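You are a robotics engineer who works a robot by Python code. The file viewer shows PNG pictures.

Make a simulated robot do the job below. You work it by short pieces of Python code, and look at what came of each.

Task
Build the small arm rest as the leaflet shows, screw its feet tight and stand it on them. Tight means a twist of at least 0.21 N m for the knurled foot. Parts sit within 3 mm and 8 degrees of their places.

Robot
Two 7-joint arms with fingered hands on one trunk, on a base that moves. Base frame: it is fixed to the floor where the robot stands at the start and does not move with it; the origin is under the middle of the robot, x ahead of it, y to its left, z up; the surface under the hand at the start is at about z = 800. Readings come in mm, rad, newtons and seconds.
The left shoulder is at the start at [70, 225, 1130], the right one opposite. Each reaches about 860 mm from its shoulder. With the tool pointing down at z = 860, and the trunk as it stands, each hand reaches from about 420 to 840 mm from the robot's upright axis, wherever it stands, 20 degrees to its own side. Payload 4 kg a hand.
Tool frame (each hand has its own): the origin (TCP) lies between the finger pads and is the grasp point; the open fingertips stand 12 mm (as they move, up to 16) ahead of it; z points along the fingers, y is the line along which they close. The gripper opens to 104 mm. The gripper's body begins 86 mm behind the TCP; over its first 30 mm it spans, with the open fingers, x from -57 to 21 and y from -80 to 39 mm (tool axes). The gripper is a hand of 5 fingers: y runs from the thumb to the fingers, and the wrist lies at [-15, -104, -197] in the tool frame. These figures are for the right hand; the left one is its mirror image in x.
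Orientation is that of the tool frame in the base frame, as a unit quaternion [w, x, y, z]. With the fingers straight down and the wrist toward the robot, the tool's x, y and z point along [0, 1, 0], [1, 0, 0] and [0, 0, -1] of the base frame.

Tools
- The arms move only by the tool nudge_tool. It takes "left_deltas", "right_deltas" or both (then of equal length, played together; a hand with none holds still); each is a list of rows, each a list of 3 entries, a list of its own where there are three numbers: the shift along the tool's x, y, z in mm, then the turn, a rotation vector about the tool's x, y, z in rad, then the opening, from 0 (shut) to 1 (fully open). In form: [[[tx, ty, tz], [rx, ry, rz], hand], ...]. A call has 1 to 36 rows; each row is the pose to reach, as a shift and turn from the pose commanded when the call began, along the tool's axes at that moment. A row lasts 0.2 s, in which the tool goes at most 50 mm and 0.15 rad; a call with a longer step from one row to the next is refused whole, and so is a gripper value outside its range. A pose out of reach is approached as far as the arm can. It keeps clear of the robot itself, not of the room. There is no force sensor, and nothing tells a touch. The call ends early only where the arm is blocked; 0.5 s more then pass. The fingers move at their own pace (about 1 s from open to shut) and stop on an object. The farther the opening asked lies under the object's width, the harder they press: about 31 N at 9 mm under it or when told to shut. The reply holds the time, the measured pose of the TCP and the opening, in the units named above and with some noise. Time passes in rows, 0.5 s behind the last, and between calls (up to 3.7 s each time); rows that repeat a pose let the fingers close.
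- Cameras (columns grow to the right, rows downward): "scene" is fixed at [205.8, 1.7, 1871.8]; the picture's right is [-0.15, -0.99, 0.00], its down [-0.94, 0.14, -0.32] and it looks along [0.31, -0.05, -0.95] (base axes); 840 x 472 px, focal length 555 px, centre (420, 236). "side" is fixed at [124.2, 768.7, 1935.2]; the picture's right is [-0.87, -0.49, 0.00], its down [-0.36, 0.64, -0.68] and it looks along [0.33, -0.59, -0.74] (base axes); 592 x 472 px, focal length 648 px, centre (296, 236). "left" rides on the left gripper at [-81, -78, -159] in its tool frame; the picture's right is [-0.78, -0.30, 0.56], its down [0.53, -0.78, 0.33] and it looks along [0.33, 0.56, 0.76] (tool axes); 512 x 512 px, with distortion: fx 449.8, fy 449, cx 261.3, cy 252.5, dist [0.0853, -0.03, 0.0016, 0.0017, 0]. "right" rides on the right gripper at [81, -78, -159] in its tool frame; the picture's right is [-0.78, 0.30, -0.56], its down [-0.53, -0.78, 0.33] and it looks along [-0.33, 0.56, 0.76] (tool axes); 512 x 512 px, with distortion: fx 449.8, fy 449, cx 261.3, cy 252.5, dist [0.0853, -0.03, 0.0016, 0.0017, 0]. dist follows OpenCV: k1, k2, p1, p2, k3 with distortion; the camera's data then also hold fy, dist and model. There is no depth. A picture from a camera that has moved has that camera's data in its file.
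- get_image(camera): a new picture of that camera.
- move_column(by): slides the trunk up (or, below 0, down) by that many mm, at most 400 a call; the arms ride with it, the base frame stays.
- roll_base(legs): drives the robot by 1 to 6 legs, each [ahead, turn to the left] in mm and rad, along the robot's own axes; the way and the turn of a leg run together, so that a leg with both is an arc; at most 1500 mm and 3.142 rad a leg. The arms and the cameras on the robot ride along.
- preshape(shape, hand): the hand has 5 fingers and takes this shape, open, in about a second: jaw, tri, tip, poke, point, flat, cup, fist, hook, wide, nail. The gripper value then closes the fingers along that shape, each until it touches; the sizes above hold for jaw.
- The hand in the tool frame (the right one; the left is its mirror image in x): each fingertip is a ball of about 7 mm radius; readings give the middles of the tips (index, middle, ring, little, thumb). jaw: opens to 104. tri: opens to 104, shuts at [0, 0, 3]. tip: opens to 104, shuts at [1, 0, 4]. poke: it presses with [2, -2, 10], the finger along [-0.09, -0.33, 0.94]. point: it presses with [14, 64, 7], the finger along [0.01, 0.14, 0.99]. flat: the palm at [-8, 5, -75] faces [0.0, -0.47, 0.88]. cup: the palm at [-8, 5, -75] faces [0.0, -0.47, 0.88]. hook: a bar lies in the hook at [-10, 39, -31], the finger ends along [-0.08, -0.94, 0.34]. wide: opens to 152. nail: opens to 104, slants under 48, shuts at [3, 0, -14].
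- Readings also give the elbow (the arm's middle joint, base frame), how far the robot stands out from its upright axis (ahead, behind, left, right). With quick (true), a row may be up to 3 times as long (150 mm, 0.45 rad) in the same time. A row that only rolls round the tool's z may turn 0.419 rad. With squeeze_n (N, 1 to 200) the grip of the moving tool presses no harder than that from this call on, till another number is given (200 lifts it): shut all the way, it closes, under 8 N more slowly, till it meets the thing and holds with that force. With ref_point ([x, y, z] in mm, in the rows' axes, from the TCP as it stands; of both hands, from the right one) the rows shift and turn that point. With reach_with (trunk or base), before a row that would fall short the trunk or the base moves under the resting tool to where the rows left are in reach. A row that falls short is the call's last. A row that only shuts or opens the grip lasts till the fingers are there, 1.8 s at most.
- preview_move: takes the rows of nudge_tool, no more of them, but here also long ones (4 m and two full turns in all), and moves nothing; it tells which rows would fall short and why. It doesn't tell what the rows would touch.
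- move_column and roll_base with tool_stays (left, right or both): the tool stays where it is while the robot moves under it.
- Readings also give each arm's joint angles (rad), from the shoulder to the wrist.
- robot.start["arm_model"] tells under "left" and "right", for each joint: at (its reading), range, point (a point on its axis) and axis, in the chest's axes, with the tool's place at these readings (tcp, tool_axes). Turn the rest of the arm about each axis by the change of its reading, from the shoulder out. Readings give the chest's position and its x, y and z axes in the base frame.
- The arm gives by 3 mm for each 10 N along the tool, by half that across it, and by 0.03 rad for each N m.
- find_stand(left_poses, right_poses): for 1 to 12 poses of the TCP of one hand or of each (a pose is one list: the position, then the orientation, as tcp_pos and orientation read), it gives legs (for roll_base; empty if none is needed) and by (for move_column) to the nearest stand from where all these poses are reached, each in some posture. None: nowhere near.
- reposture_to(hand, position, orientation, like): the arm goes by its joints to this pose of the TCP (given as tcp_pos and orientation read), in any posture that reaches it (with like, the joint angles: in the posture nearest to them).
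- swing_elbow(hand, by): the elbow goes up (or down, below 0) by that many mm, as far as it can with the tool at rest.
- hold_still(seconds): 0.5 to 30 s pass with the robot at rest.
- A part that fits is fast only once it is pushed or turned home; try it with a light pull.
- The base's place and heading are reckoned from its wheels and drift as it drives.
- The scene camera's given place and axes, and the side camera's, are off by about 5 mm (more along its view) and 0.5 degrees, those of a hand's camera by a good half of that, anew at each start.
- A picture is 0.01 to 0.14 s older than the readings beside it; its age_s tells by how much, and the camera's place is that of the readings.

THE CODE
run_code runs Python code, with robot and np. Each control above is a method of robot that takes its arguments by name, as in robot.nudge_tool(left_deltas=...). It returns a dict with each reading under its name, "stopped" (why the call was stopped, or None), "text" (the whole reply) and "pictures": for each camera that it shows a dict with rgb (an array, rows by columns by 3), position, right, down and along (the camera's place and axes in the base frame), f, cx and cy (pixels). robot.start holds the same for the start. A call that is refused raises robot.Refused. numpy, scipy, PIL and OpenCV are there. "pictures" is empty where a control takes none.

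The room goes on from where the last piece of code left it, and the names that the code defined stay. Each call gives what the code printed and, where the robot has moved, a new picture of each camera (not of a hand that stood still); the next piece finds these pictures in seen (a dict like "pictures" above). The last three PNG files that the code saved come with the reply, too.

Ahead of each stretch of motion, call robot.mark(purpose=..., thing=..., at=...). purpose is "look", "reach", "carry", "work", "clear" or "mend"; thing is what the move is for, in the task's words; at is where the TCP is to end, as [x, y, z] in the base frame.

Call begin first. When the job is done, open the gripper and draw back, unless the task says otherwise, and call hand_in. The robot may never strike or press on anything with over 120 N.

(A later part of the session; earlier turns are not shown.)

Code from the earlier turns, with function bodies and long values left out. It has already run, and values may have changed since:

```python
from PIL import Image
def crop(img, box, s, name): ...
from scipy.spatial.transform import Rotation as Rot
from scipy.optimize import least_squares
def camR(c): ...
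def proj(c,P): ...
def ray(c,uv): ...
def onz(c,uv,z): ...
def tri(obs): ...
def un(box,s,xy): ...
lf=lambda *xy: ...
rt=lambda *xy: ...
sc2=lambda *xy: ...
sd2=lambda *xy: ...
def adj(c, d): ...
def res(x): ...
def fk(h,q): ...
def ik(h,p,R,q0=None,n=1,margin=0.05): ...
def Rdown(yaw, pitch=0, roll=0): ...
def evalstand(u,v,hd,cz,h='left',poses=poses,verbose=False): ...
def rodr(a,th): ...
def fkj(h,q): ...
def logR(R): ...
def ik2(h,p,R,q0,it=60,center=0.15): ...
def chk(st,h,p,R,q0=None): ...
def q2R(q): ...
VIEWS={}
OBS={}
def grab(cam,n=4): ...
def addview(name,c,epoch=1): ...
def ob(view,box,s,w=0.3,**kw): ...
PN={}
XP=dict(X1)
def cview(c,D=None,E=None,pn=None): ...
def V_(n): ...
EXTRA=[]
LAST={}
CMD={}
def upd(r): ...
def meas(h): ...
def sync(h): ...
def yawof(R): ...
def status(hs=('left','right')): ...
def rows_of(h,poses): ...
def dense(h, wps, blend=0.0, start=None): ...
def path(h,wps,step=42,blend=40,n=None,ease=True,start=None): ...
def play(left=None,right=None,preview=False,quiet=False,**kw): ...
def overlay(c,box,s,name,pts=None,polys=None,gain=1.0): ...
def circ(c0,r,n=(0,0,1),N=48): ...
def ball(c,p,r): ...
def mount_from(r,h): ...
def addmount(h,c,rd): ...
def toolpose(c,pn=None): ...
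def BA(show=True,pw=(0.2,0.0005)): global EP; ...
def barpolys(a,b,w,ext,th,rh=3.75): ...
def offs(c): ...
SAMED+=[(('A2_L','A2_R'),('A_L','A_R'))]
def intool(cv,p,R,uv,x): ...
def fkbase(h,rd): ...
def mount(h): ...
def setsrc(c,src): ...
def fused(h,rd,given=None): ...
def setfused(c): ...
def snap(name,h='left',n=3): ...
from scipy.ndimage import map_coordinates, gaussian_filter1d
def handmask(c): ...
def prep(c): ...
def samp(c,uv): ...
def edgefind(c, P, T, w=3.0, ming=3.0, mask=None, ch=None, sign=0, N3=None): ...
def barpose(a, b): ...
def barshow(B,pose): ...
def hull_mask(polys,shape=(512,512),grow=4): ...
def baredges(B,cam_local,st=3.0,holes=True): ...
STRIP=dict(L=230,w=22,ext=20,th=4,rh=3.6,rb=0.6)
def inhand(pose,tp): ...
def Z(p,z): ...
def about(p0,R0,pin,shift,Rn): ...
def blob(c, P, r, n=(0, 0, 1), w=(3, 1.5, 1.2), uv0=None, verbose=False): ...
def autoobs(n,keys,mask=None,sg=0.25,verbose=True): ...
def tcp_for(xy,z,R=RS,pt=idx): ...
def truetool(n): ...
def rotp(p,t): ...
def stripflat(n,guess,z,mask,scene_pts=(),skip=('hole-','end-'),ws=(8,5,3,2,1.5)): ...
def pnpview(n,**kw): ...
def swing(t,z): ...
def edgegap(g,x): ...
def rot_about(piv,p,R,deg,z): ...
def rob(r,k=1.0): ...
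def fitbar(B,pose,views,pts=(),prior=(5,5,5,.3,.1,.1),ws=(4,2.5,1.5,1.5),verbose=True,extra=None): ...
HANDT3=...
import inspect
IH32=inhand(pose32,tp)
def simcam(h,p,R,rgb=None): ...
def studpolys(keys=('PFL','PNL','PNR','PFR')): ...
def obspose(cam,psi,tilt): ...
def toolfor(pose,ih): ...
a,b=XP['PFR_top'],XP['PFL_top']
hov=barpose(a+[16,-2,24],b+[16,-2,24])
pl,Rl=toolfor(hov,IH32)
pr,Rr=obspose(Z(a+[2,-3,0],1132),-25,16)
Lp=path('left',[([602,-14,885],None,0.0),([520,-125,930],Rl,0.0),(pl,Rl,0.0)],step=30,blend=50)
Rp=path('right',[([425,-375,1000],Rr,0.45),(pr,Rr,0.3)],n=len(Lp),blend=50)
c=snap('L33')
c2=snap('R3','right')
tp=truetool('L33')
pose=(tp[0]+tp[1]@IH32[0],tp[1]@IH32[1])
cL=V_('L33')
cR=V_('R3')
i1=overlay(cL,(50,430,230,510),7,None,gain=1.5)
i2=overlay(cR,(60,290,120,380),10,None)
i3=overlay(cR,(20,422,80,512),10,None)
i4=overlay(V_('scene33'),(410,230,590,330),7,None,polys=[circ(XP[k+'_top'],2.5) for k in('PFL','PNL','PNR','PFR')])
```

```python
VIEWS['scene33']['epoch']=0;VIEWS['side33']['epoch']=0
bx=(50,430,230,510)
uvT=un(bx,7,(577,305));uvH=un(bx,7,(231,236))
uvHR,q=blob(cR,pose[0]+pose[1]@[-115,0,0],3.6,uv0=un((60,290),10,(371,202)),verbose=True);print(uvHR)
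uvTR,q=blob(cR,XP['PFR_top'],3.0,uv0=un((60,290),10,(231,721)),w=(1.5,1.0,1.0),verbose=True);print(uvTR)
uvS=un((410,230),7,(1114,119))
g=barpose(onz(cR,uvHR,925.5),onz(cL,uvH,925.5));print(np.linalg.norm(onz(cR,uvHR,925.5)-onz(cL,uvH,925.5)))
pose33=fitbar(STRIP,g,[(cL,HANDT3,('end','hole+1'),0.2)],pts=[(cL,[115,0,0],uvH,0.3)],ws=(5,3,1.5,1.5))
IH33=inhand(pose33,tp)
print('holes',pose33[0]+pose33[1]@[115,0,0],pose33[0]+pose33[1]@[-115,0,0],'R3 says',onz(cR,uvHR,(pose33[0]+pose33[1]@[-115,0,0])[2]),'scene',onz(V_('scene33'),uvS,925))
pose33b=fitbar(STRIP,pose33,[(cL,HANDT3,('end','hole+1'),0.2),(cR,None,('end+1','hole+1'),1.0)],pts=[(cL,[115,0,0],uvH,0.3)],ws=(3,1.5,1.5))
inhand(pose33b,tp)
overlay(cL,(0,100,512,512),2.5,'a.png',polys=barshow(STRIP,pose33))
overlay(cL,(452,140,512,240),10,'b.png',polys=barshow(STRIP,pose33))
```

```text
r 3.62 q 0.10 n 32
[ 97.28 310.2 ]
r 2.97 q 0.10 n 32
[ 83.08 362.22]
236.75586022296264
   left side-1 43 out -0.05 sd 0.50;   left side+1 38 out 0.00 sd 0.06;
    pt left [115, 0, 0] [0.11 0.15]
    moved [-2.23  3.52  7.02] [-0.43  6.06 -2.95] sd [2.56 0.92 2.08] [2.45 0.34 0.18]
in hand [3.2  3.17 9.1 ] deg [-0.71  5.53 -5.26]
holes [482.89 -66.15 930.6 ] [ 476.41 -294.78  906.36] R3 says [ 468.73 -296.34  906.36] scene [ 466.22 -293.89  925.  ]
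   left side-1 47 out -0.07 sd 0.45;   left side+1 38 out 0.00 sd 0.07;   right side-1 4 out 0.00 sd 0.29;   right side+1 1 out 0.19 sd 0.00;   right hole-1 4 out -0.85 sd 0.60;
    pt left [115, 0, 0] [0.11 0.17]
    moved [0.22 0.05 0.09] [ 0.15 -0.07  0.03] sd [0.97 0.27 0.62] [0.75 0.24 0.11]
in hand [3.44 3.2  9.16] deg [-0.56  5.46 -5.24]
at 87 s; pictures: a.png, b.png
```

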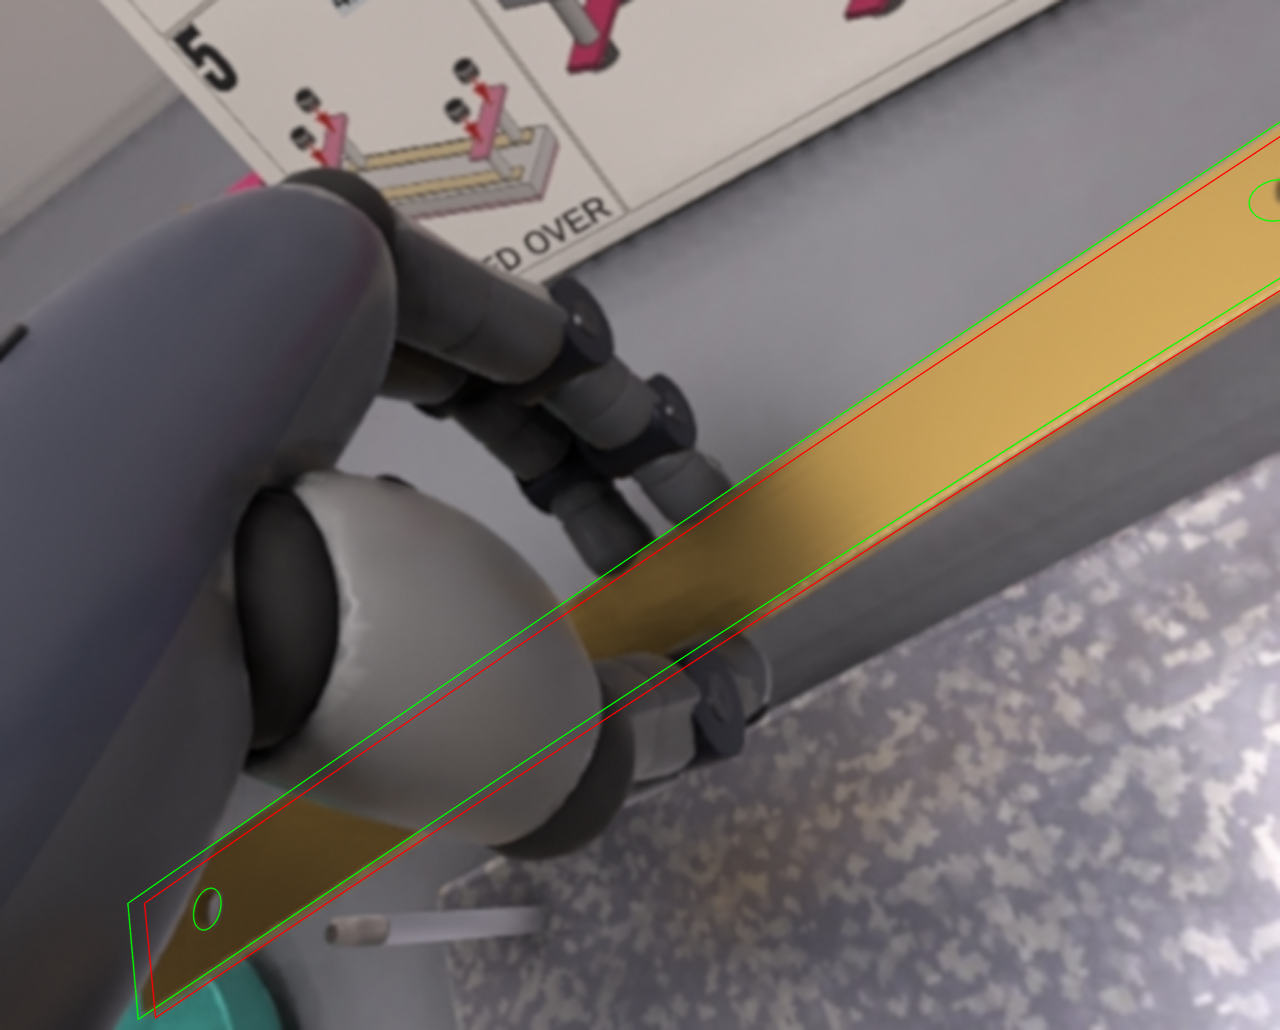

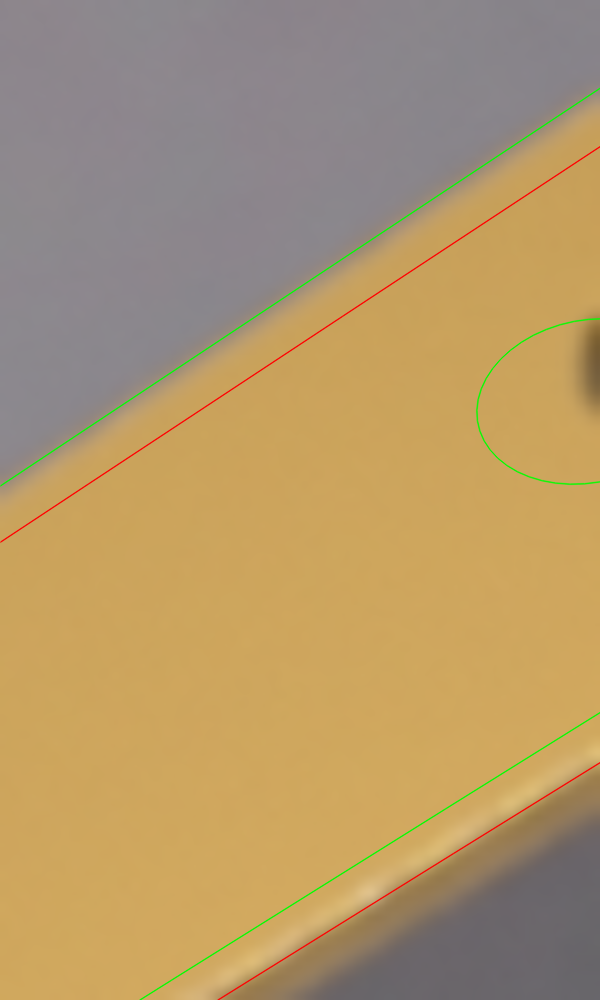

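```python
def edge2(c,P,T,N3,w,mask=None,col=None):
    # outline by colour: place where the colour measure falls half way (outward)
    u=proj(c,P);t=proj(c,P+0.2*T)-u;t/=np.linalg.norm(t,axis=1)[:,None];n=np.c_[-t[:,1],t[:,0]]
    n=n*np.sign(((proj(c,P+0.2*N3)-u)*n).sum(1))[:,None]
    H,W=c['rgb'].shape[:2];ok=(u[:,0]>1.5)&(u[:,0]<W-1.5)&(u[:,1]>1.5)&(u[:,1]<H-1.5)&((P-c['position'])@c['along']>0.72*np.linalg.norm(P-c['position'],axis=1))
    if mask is not None: ok&=mask(u)
    s=np.arange(-w-1,w+1.01,0.125)
    pr=np.mean([samp(c,u[:,None,:]+s[None,:,None]*n[:,None,:]+k*t[:,None,:]) for k in(-1,0,1)],0)
    f=col(pr);m=-gaussian_filter1d(f,3,axis=1,order=1,mode='nearest')/0.125
    m[:,:8]=0;m[:,-8:]=0;i=m.argmax(1);ok&=(m.max(1)>0.03)&(i>8)&(i<len(s)-9)
    i=np.clip(i,1,len(s)-2);r=np.arange(len(i));a,b,cc=m[r,i-1],m[r,i],m[r,i+1];off=s[i]+0.125*0.5*(a-cc)/np.minimum(a-2*b+cc,-1e-9)
    return np.where(ok)[0],(u+off[:,None]*n)[ok],n[ok]
YEL=lambda p:(p[...,0]-p[...,2])/100.
PINK=lambda p:(p[...,0]-p[...,1])/100.
def fitbar2(B,pose,views,pts=(),prior=(5,5,5,.3,.1,.1),ws=(4,2.5,1.5,1.5),verbose=True,col=YEL,extra=None,shift=None):
    # views: (cam,mask,skip,sigma); shift: sd (mm) of a free shift of every view but the first
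    p0,R0=pose;nv=len(views)-1 if shift else 0;x=np.zeros(6+3*nv);pr=np.r_[prior,[shift or 1]*(3*nv)]
    def P(x): return p0+R0@x[:3],R0@Rot.from_rotvec(x[3:6]).as_matrix()
    def D(x,c):
        for k,v in enumerate(views):
            if v[0] is c and k>0 and nv: return x[3+3*k:6+3*k]
        return np.zeros(3)
    for w in ws:
        p,R=P(x);M=[]
        for c,mask,skip,sg in views:
            for nm,Q,T,N in baredges(B,R.T@(c['position']-p)):
                if any(nm.startswith(s) for s in skip):continue
                i,uv,n=edge2(c,Q@R.T+p+D(x,c),T@R.T,N@R.T,w,mask,col)
                if len(i):M.append((c,nm,Q[i],uv,n,sg))
        def res(x):
            p,R=P(x);r=[rob(((proj(c,Q@R.T+p+D(x,c))-uv)*n).sum(1)/sg,max(1,w/2))*min(1,np.sqrt(12/len(Q))) for c,nm,Q,uv,n,sg in M]
            r+=[(proj(c,p+R@np.array(q)+D(x,c))[0]-uv)/sg for c,q,uv,sg in pts]
            if extra is not None: r.append(np.atleast_1d(extra(p,R)))
            return np.concatenate(r+[x/pr])
        s=least_squares(res,x,x_scale=np.r_[1,1,1,.05,.01,.01,[1]*(3*nv)]);x=s.x
    p,R=P(x)
    if verbose:
        for c,nm,Q,uv,n,sg in M:
            e=-((proj(c,Q@R.T+p+D(x,c))-uv)*n).sum(1);print('   %s %s %d out %.2f sd %.2f'%(c['cam'],nm,len(e),np.median(e),1.5*np.median(np.abs(e-np.median(e)))),end=';')
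        print()
        for c,q,uv,sg in pts: print('    pt',c['cam'],q,uv-proj(c,p+R@np.array(q)+D(x,c))[0])
        sd_=np.sqrt(np.diag(np.linalg.inv(s.jac.T@s.jac)));print('    moved',x[:3],np.degrees(x[3:6]),'sd',sd_[:3],np.degrees(sd_[3:6]),'view shift',x[6:],sd_[6:])
    fitbar2.shift=x[6:]
    return p,R
def holes(B,pose): return pose[0]+pose[1]@[B['L']/2,0,0],pose[0]+pose[1]@[-B['L']/2,0,0]
hr=onz(cR,uvHR,922)
zs=np.arange(915,945,.1);z=zs[np.argmin([abs(np.linalg.norm(onz(cL,uvH,z)-hr)-230) for z in zs])];print(z)
g=barpose(hr,onz(cL,uvH,z))
pose33=fitbar2(STRIP,g,[(cL,HANDT3,('end','hole+1'),0.2),(cR,None,('end+1','hole'),0.2)],pts=[(cL,[115,0,0],uvH,0.3),(cR,[-115,0,0],uvHR,0.15)],ws=(5,3,1.5,1.5),shift=1.5)
IH33=inhand(pose33,tp);print(holes(STRIP,pose33))
overlay(cL,(0,100,512,512),2.5,'a.png',polys=barshow(STRIP,pose33))
overlay(cL,(452,140,512,240),10,'b.png',polys=barshow(STRIP,pose33))
```

```text
931.0000000000036
   left side-1 51 out -0.03 sd 0.07;   left side+1 36 out -0.03 sd 0.06;   right side-1 18 out -0.10 sd 0.19;   right side+1 20 out 0.03 sd 0.07;   right end-1 13 out 0.01 sd 0.08;
    pt left [115, 0, 0] [0.1  0.22]
    pt right [-115, 0, 0] [-0.13  0.4 ]
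    moved [1.72 1.3  1.99] [-0.23  0.28 -0.24] sd [0.83 0.3  0.69] [0.81 0.15 0.07] view shift [-1.59 -1.77  1.17] [0.41 0.83 0.86]
in hand [ 3.65 -0.33  3.03] deg [-0.58  2.   -3.3 ]
(array([483.49, -65.  , 929.64]), array([ 469.06, -294.33,  919.52]))
at 87 s; pictures: a.png, b.png
```

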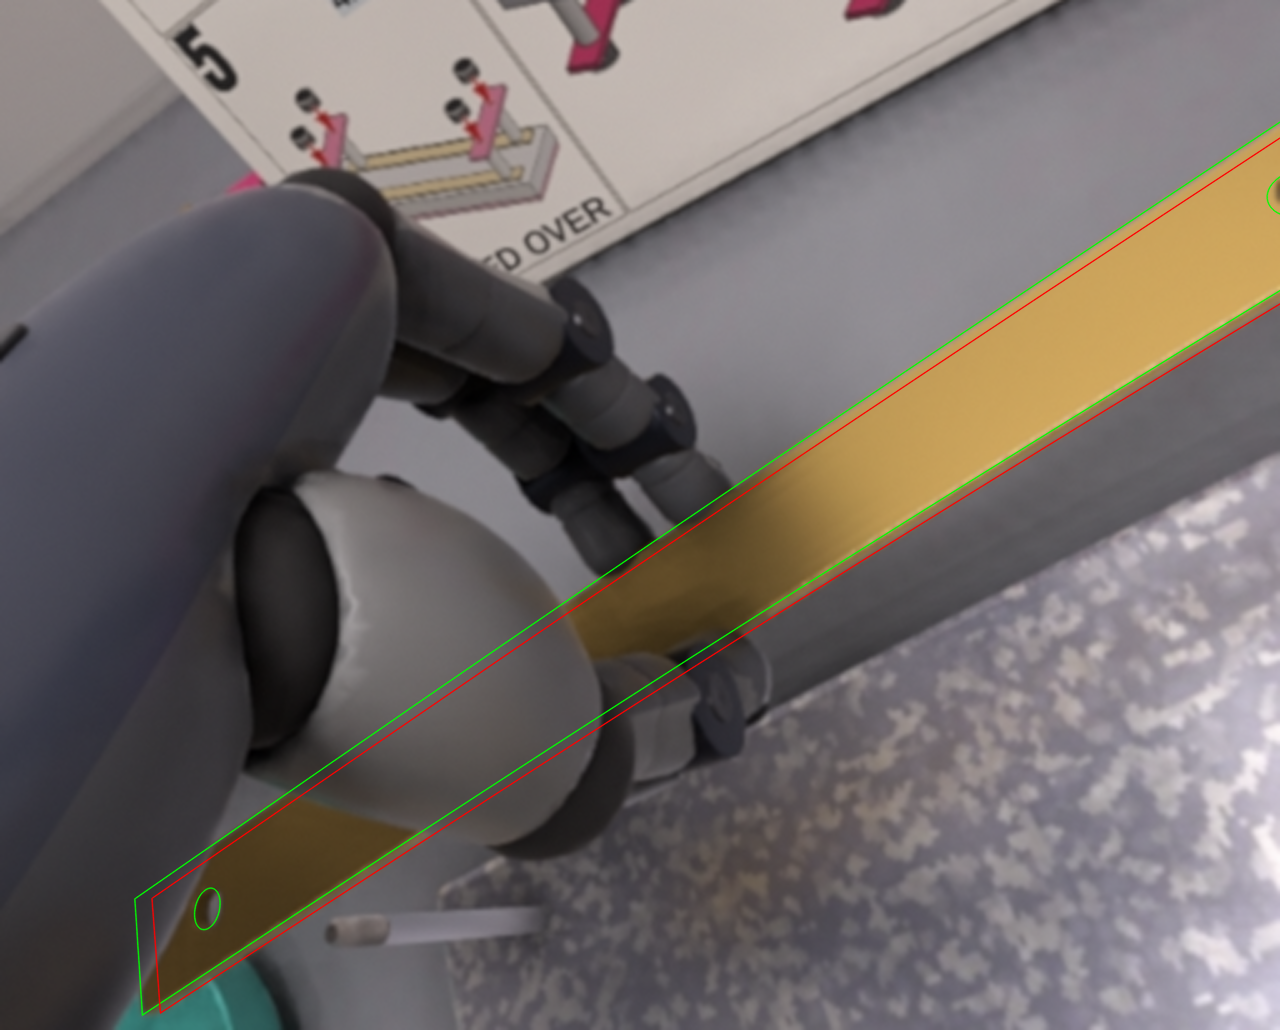

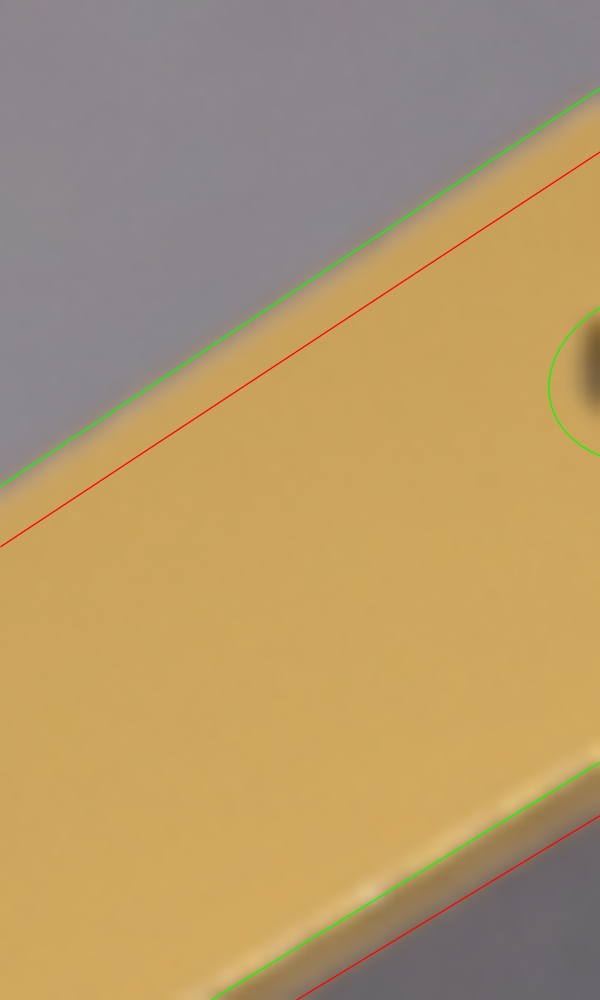

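```python
uvHRL=proj(cL,holes(STRIP,pose33)[1])[0]+[3.4,-2.3]
pose33=fitbar2(STRIP,pose33,[(cL,HANDT3,('end','hole'),0.2),(cR,None,('end+1','hole'),0.3)],pts=[(cL,[115,0,0],uvH,0.3),(cR,[-115,0,0],uvHR,0.15),(cL,[-115,0,0],uvHRL,0.5)],ws=(3,1.5,1.5),shift=1.5)
IH33=inhand(pose33,tp);print(holes(STRIP,pose33));sh=fitbar2.shift.copy()
for z in(899,900,901.5,903):
    fr=onz(cR,uvTR,z+sh[2])-sh;fl=onz(cL,uvT,z);print(z,fr,fl,np.linalg.norm(fr-fl))
OBS['L33']['PFL_top']=(uvT,0.3);OBS['R3']['PFR_top']=(uvTR,0.2)
OBS['L33']['A33_L']=(uvH,0.3);OBS['L33']['A33_R']=(uvHRL,0.5);OBS['R3']['A33_R']=(uvHR,0.2);OBS['scene33']['A33_R']=(uvS,0.25)
XP['A33_L'],XP['A33_R']=holes(STRIP,pose33);SAMED.append((('A33_L','A33_R'),('A_L','A_R')))
overlay(cL,(330,0,512,140),6,'a.png');overlay(cR,(60,0,400,230),3.5,'b.png');overlay(V_('scene33'),(420,120,680,220),5,'c.png')
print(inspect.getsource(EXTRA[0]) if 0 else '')
```

```text
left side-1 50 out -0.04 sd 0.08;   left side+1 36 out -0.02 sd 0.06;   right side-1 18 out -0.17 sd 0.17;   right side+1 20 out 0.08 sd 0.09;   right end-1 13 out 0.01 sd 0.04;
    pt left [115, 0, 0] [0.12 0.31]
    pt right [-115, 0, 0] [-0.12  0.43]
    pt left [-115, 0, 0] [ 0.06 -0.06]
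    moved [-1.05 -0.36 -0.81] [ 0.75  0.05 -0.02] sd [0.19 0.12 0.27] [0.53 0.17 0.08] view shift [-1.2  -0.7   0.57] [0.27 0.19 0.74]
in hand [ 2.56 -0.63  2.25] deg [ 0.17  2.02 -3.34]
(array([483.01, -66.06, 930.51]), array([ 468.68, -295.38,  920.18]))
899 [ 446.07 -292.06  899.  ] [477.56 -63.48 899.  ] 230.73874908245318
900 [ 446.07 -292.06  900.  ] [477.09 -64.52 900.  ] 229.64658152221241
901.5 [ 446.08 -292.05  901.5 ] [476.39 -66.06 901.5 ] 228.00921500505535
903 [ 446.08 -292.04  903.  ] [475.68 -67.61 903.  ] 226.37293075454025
at 87 s; pictures: a.png, b.png, c.png
```

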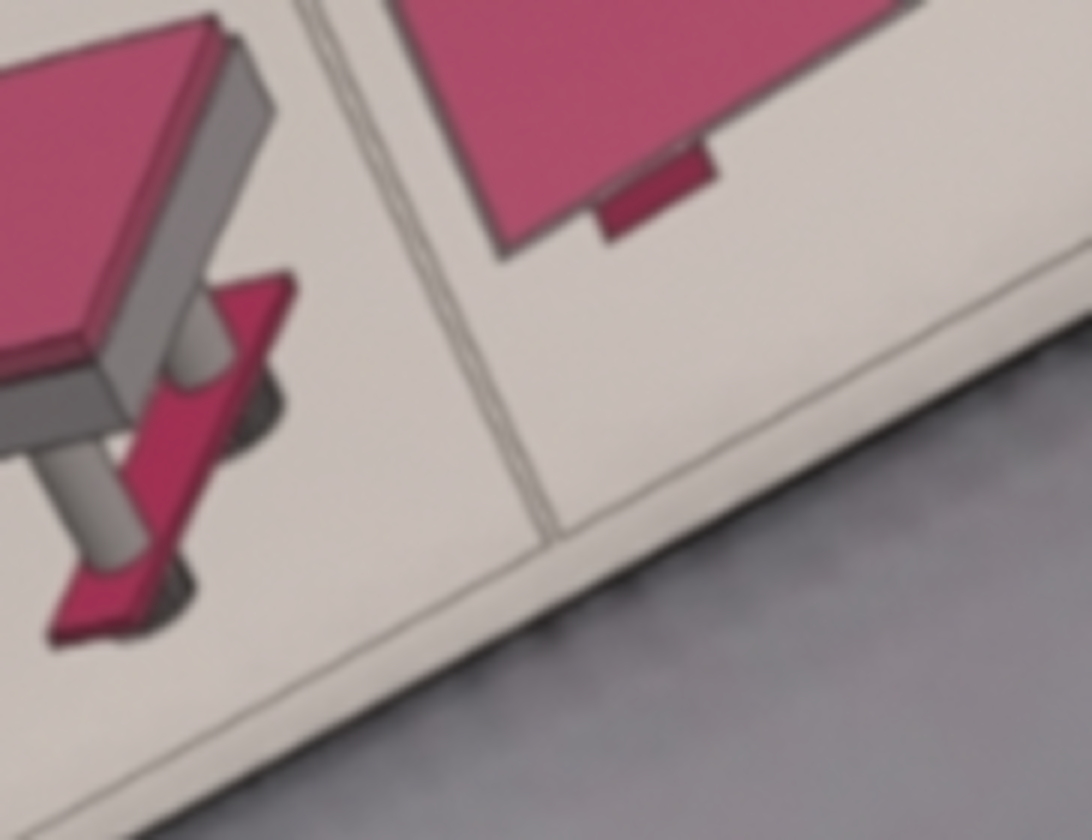

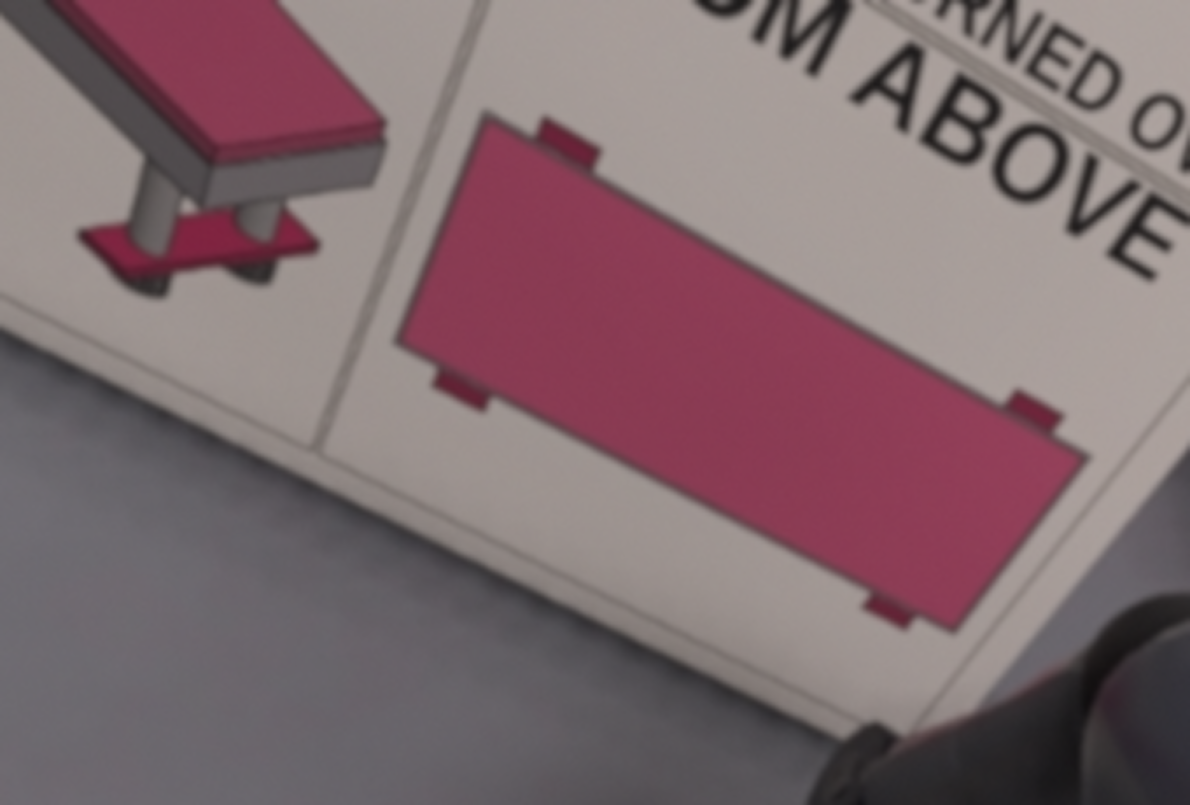

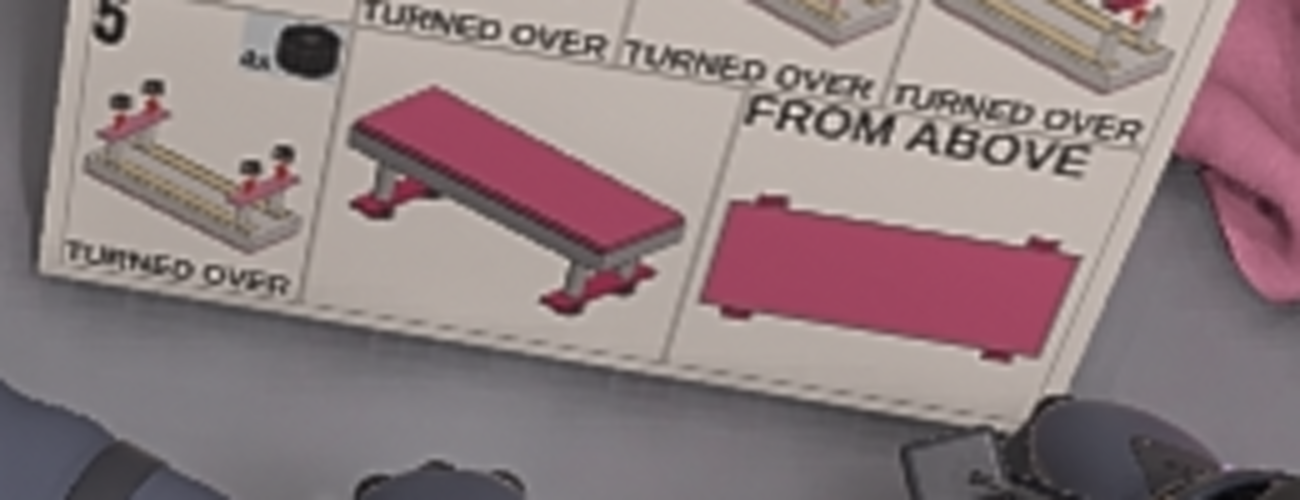

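```python
ob('L33',(330,0),6,0.35,LF1=(553,538),LF2=(503,258),LF3=(49,641),LF4=(213,17))
ob('R3',(60,0),3.5,0.4,LF1=(318,452),LF2=(397,342),LF3=(79,235),LF4=(384,122),LF5=(486,113),LF6=(1088,457),LF7=(955,632))
ob('scene33',(420,120),5,0.4,LF1=(667,362),LF2=(700,301),LF3=(541,300),LF4=(683,214),LF5=(730,200),LF6=(1081,257),LF7=(1039,358))
ob('L33',(50,430),7,0.7,pad_FL=(876,178))
BA(show=['P','A33','pad','LF1'],pw=(0.35,0.001))
print(PN['L33'],PN['R3'])
```

```text
tip L2 [2.28 1.58]
  tip L2 [ 0.56 -0.92]
  tip L3 [ 1.7  -1.39]
  tip L3 [0.33 3.07]
cost 64.5 n 313 EP [ 0.02 -0.91] 0.5654733095086832
scene [-4.6  -2.33  7.14] [ 0.01 -0.09 -0.08] +- [2.53 2.46 1.45] [0.13 0.13 0.11]
side [-0.24 -0.38  8.51] [0.28 0.01 0.06] +- [2.86 2.94 1.8 ] [0.12 0.12 0.11]
left [ 0.11 -1.02  1.1 ] [-0.04 -0.2   0.  ] +- [0.56 0.49 0.79] [0.07 0.08 0.06]
right [-2.3  -0.72 -2.72] [ 0.24  0.11 -0.22] +- [0.94 1.   1.15] [0.14 0.13 0.14]
A33_L [482.72 -66.04 930.53] +- [0.54 0.6  0.96]
A33_R [ 468.74 -295.42  920.63] +- [0.71 0.59 1.53]
LF1 [ 618.   -322.24  812.7 ] +- [1.36 0.74 2.07]
PFL_b [476.14 -64.24 832.42] +- [2.56 2.77 4.58]
PFL_top [477.   -64.27 899.83] +- [0.5  0.58 0.95]
PFR_top [ 446.5 -292.2  899.9] +- [0.65 0.59 0.96]
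PNL_b [405.94 -55.44 832.42] +- [2.36 2.68 4.57]
PNL_top [407.59 -54.96 899.85] +- [0.53 0.62 0.95]
PNR_b [ 376.57 -283.13  832.43] +- [2.42 3.24 4.58]
PNR_top [ 377.07 -282.92  899.87] +- [0.65 0.65 0.96]
pad_FL [500.64 -34.54 830.3 ] +- [0.81 1.14 1.56]
pad_FR [ 461.07 -327.73  830.33] +- [1.01 1.04 1.58]
pad_NL [391.57 -19.28 830.31] +- [1.45 1.54 1.56]
pad_NR [ 354.78 -314.9   830.32] +- [0.92 1.02 1.57]
[-0.3  -0.21  0.2  -0.    0.   -0.  ] [ 0.08  0.09 -0.06  0.   -0.    0.  ]
at 87 s; pictures: none, as the robot has not moved
```

```python
cL=V_('L33');cR=V_('R3');tp=truetool('L33')
pose33=fitbar2(STRIP,pose33,[(cL,HANDT3,('end','hole'),0.2),(cR,None,('end+1','hole'),0.3)],pts=[(cL,[115,0,0],uvH,0.3),(cR,[-115,0,0],uvHR,0.15),(cL,[-115,0,0],uvHRL,0.5)],ws=(2,1.5),shift=0.5)
IH33=inhand(pose33,tp)
def cmdfor(h,now,goal,base=None):
    p,R=CMD[h] if base is None else base;Q=goal[1]@now[1].T
    return goal[0]+Q@(p-now[0]),Q@R
def goalbar(kR,kL,dzR,dzL,roll=0): 
    p,R=barpose(XP[kR+'_top']+[0,0,dzR],XP[kL+'_top']+[0,0,dzL]);return p,R@Rot.from_euler('x',roll).as_matrix()
g=goalbar('PFR','PFL',7,11)
pg,Rg=cmdfor('left',pose33,g);print(pg,yawof(Rg),Rg[:,2])
Lp=path('left',[(pg+[0,0,7],Rg,0.0),(pg,Rg,0.0)],n=4,blend=5)
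r=play(left=Lp)
c=snap('L34');offs(c);c2=snap('R4','right');offs(c2);print(np.array(LAST['left_fingertips']))
cL=V_('L34');cR=V_('R4');tp=truetool('L34')
pose=(tp[0]+tp[1]@IH33[0],tp[1]@IH33[1])
overlay(cL,(50,420,230,510),7,'a.png',polys=barshow(STRIP,pose)+studpolys(('PFL',))[:2],gain=1.4)
overlay(cR,(30,310,150,410),9,'b.png',polys=[circ(XP['PFR_top'],3),circ(holes(STRIP,pose)[1],3.6)])
```

```text
left side-1 51 out -0.06 sd 0.08;   left side+1 36 out -0.01 sd 0.05;   right side-1 18 out -0.18 sd 0.18;   right side+1 19 out 0.05 sd 0.09;   right end-1 13 out -0.00 sd 0.05;
    pt left [115, 0, 0] [0.1  0.33]
    pt right [-115, 0, 0] [-0.09  0.39]
    pt left [-115, 0, 0] [ 0.09 -0.2 ]
    moved [-0.2   0.16  0.18] [-0.63  0.21 -0.19] sd [0.17 0.1  0.21] [0.47 0.14 0.06] view shift [-0.16  0.13 -0.21] [0.18 0.16 0.42]
in hand [ 2.71 -0.16  2.57] deg [-0.47  2.28 -3.53]
[ 460.96 -180.52  911.61] -10.987366425294383 [-0.01 -0.02 -1.  ]
t 88.6 stopped None chest [79.2, 142.4, 1179.1]
left [ 461.  -180.4  912.1] yaw -10.97 zaxis [-0.014 -0.024 -1.   ] err [0.04 0.12 0.49] [-0.0029  0.0013  0.0004] w 14.9 elbow [562.2, 99.3, 1129.4] q [1.419, 0.244, -1.63, 1.838, 0.84, -1.831, 2.082]
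campose [ 460.97 -180.98  911.82] yaw -11.04 minus cmd [ 0.02 -0.45  0.21] [-0.0035 -0.0002 -0.001 ]
campose [ 455.92 -359.74  951.08] yaw -23.97 minus cmd [-0.87  0.89  1.01] [-0.0005 -0.0004  0.0005]
[[ -7.8  16.2   4.8]
 [  9.3  14.9   4.1]
 [ 25.   -6.3 -65.5]
 [ 36.5  -5.9 -71.7]
 [ -1.  -16.3   2.4]]
at 89 s; pictures: scene, left, side, a.png, b.png
```

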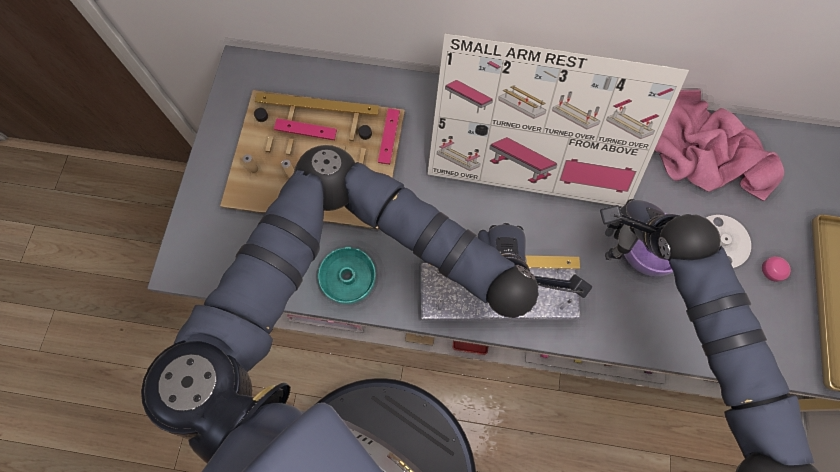

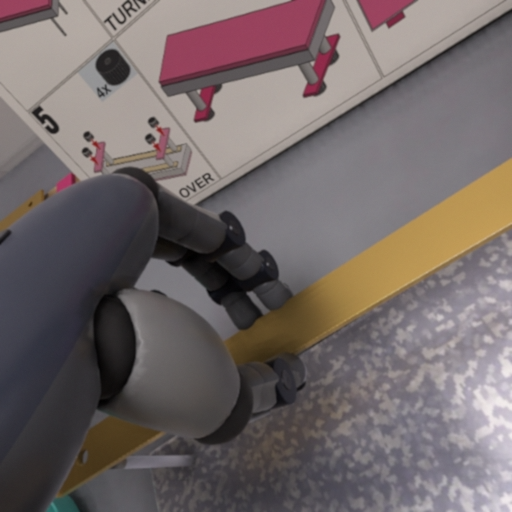

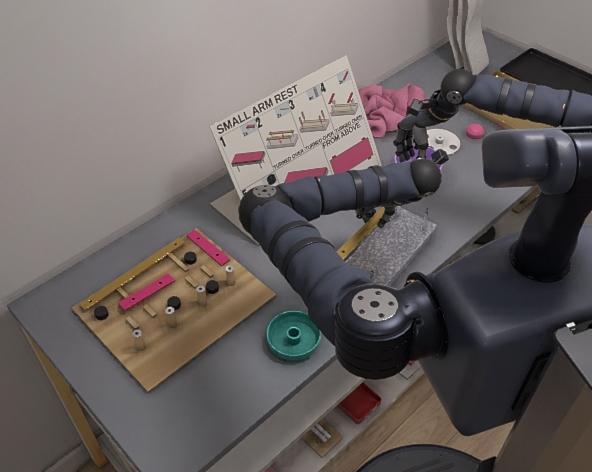

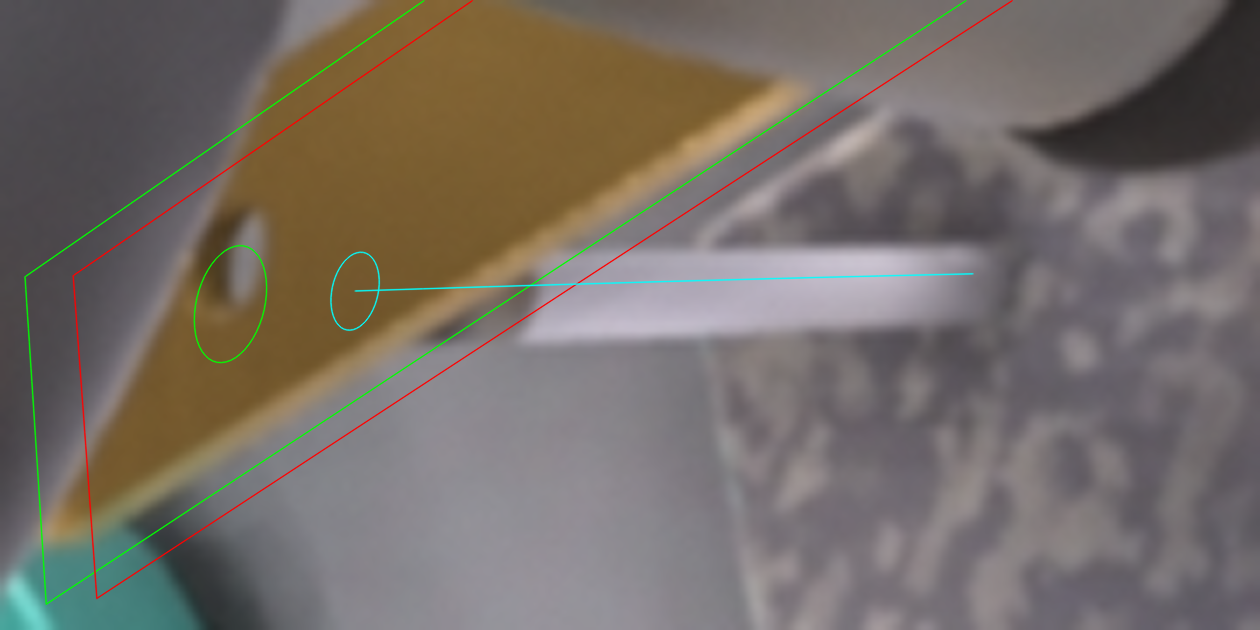

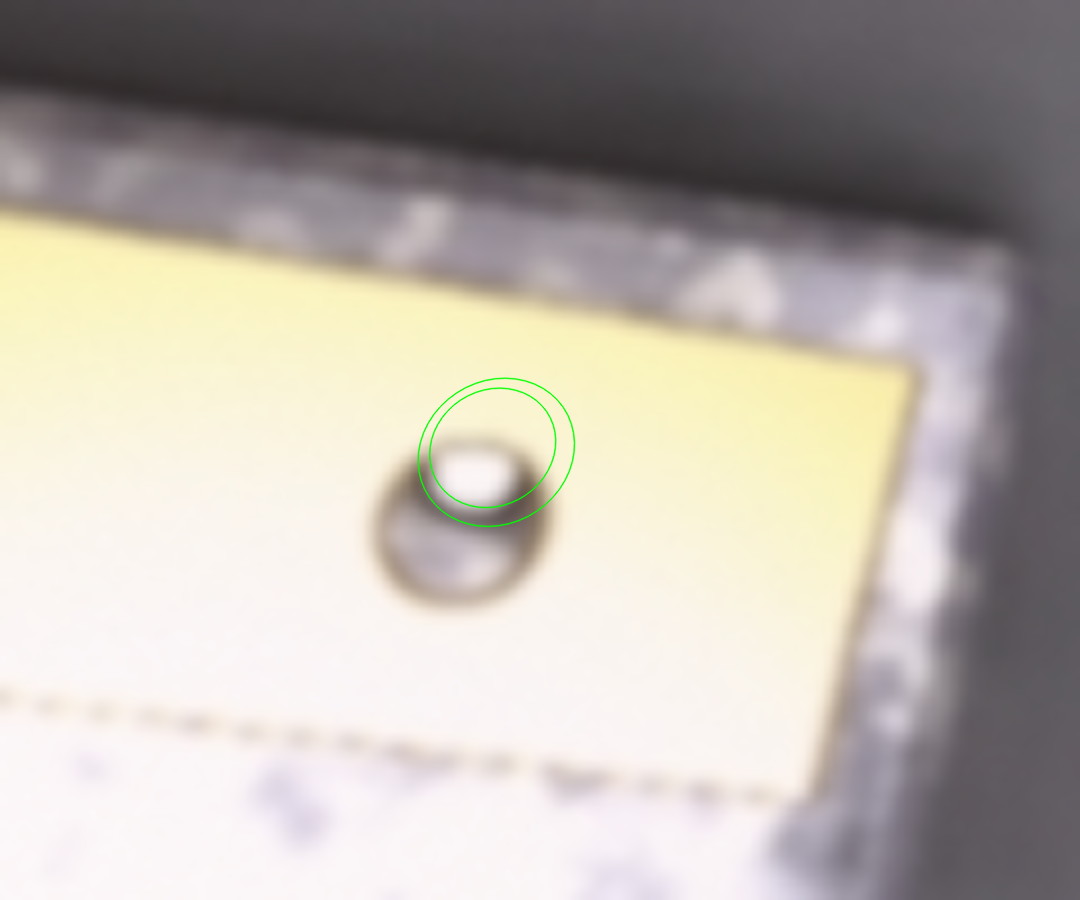

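```python
def samepose(n,ref):
    c=dict(V_(ref));c['rgb']=VIEWS[n]['rgb'];return c
cR=samepose('R4','R3')
uvHR=un((30,310),9,(462,521));uvH=un((50,420),7,(228,264))
hr=onz(cR,uvHR,907);zs=np.arange(900,925,.1);z=zs[np.argmin([abs(np.linalg.norm(onz(cL,uvH,z)-hr)-230) for z in zs])];print(z)
def studline(c,k,z0=845,z1=880,r=3.0,w=3):
    # lateral miss (mm) of a stud's shank in this view, from both outlines
    t=XP[k+'_top'];d=Z(t-c['position'],0);d/=np.linalg.norm(d);n=np.cross([0,0,1.],d);zs=np.arange(z0,z1,2.);o=[]
    for s in(-1,1):
        P=np.array([Z(t,z)+s*r*n for z in zs]);i,uv,nn=edgefind(c,P,np.tile([0,0,1.],(len(P),1)),w=w,N3=np.tile(s*n,(len(P),1)))
        sc=((proj(c,P[i]+s*n)-proj(c,P[i]))*nn).sum(1);e=((uv-proj(c,P[i]))*nn).sum(1)/sc
        o.append(np.median(e)*s if len(i) else np.nan)
    return n,np.mean(o),(o[1]-o[0])/2+r
print(studline(cL,'PFL',855,880),studline(V_('L33'),'PFL',855,890))
pose34=fitbar2(STRIP,barpose(hr,onz(cL,uvH,z)),[(cL,HANDT3,('end','hole'),0.2),(cR,None,('end','hole','side'),0.3)],pts=[(cL,[115,0,0],uvH,0.3),(cR,[-115,0,0],uvHR,0.15)],ws=(3,2,1.5),shift=0.6)
IH34=inhand(pose34,tp);hl,hr=holes(STRIP,pose34);print(hl-XP['PFL_top'],hr+fitbar2.shift-XP['PFR_top'])
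overlay(cL,(0,100,512,512),2.5,'a.png',polys=barshow(STRIP,pose34))
```

```text
910.3000000000023
(array([-0.86,  0.51,  0.  ]), np.float64(0.8528924365198678), np.float64(3.0534324693573556)) (array([-0.91,  0.41,  0.  ]), np.float64(-0.04112096285106158), np.float64(3.0719191413328497))
   left side-1 49 out -0.06 sd 0.19;   left side+1 32 out 0.00 sd 0.04;
    pt left [115, 0, 0] [0.35 0.64]
    pt right [-115, 0, 0] [ 0.01 -0.  ]
    moved [0.32 0.15 0.07] [-0.4  -0.01  0.14] sd [0.57 0.26 0.62] [1.02 0.26 0.12] view shift [ 0.08 -0.35 -0.  ] [0.47 0.55 0.6 ]
in hand [3.4  0.24 3.14] deg [-0.82  2.33 -2.1 ]
[ 2.67  0.09 10.38] [-2.45  0.5   7.07]
at 89 s; pictures: a.png
```

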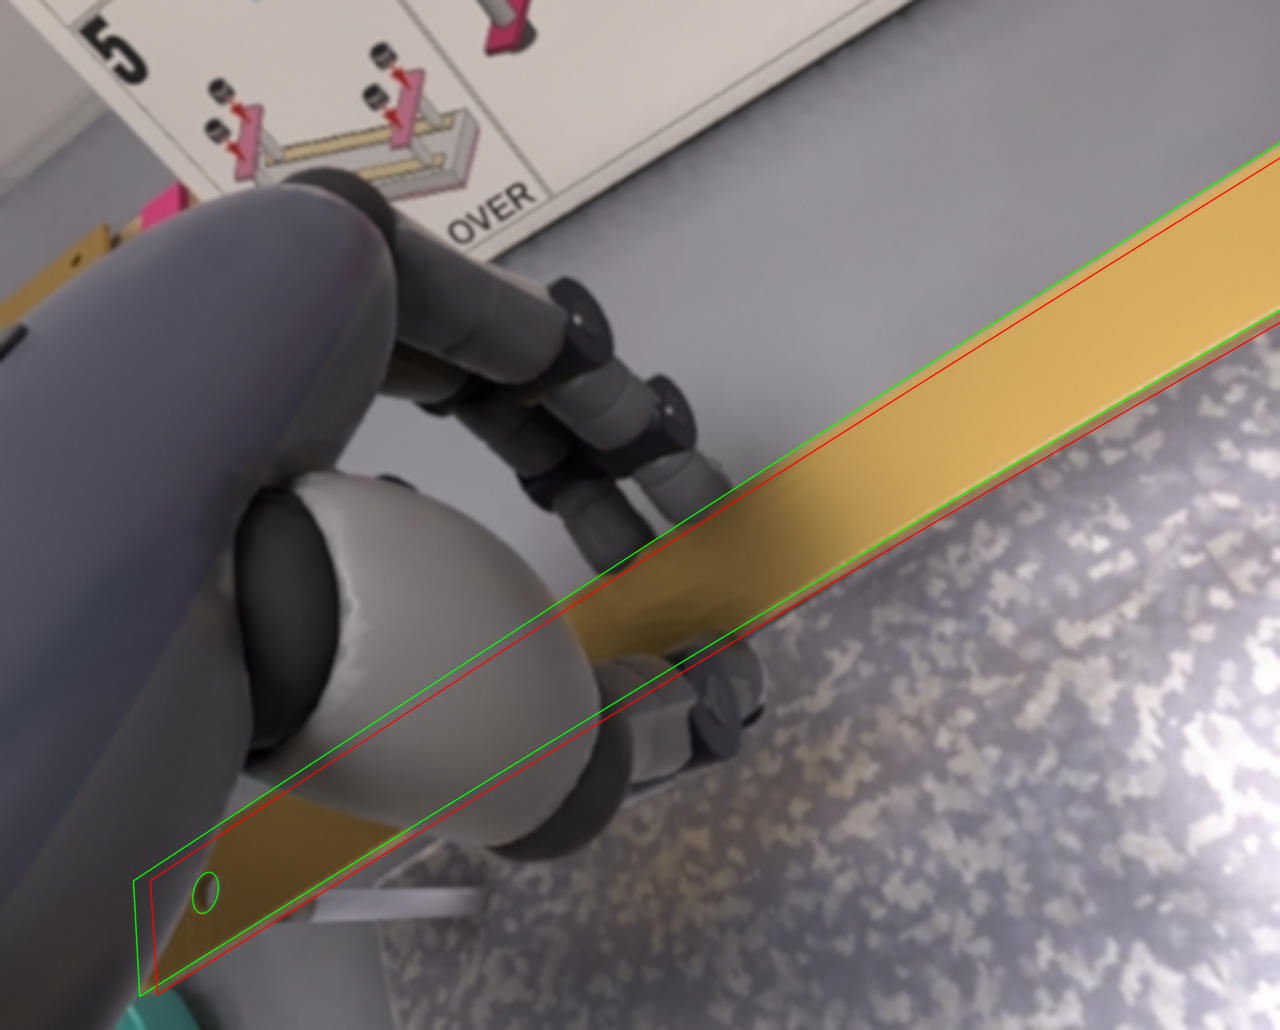

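```python
c=grab('right',3);print('change',np.abs(c['rgb']-VIEWS['R4']['rgb'])[340:400,50:130].mean())
dl=np.array([-0.86,0.51,0])*0.85
now=barpose(hr+fitbar2.shift,hl-dl);now=(now[0],now[1]@Rot.from_euler('x',0).as_matrix())
g=goalbar('PFR','PFL',5.8,8.8)
pg,Rg=cmdfor('left',now,g);print(pg-CMD['left'][0],np.degrees(logR(Rg@CMD['left'][1].T)))
# leave a tenth of the turn out: the strip has overshot in the grip before
Rg=Rot.from_rotvec(logR(Rg@CMD['left'][1].T)*[1,1,0.9]).as_matrix()@CMD['left'][1]
r=play(left=path('left',[(pg,Rg,0.0)],n=3))
c=snap('L35');offs(c);c2=snap('R5','right');print(np.array(LAST['left_fingertips']))
cL=V_('L35');cR=samepose('R5','R3');tp=truetool('L35')
pose=(tp[0]+tp[1]@IH34[0],tp[1]@IH34[1])
overlay(cL,(50,420,230,510),7,'a.png',polys=barshow(STRIP,pose)+studpolys(('PFL',))[:2],gain=1.4)
overlay(cR,(30,310,150,410),9,'b.png',polys=[circ(XP['PFR_top'],3)])
```

```text
change 4.953587962962962
[-0.42 -0.11 -1.42] [-0.08  0.01  1.47]
t 89.4 stopped None chest [79.9, 141.8, 1179.5]
left [ 460.  -182.3  909.5] yaw -9.82 zaxis [-0.013 -0.024 -1.   ] err [-0.54 -1.67 -0.69] [-0.0015  0.0013 -0.0028] w 16.1 elbow [561.0, 93.6, 1141.0] q [1.463, 0.234, -1.679, 1.829, 0.887, -1.803, 2.133]
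campose [ 461.04 -181.68  910.33] yaw -9.79 minus cmd [ 0.5  -1.06  0.15] [-0.0019  0.0005 -0.0021]
[[ -9.3  15.1   4.1]
 [  8.3  15.8   4.2]
 [ 25.   -6.3 -65.5]
 [ 36.5  -5.9 -71.7]
 [  1.1 -15.7   3. ]]
at 89 s; pictures: scene, side, a.png, b.png
```

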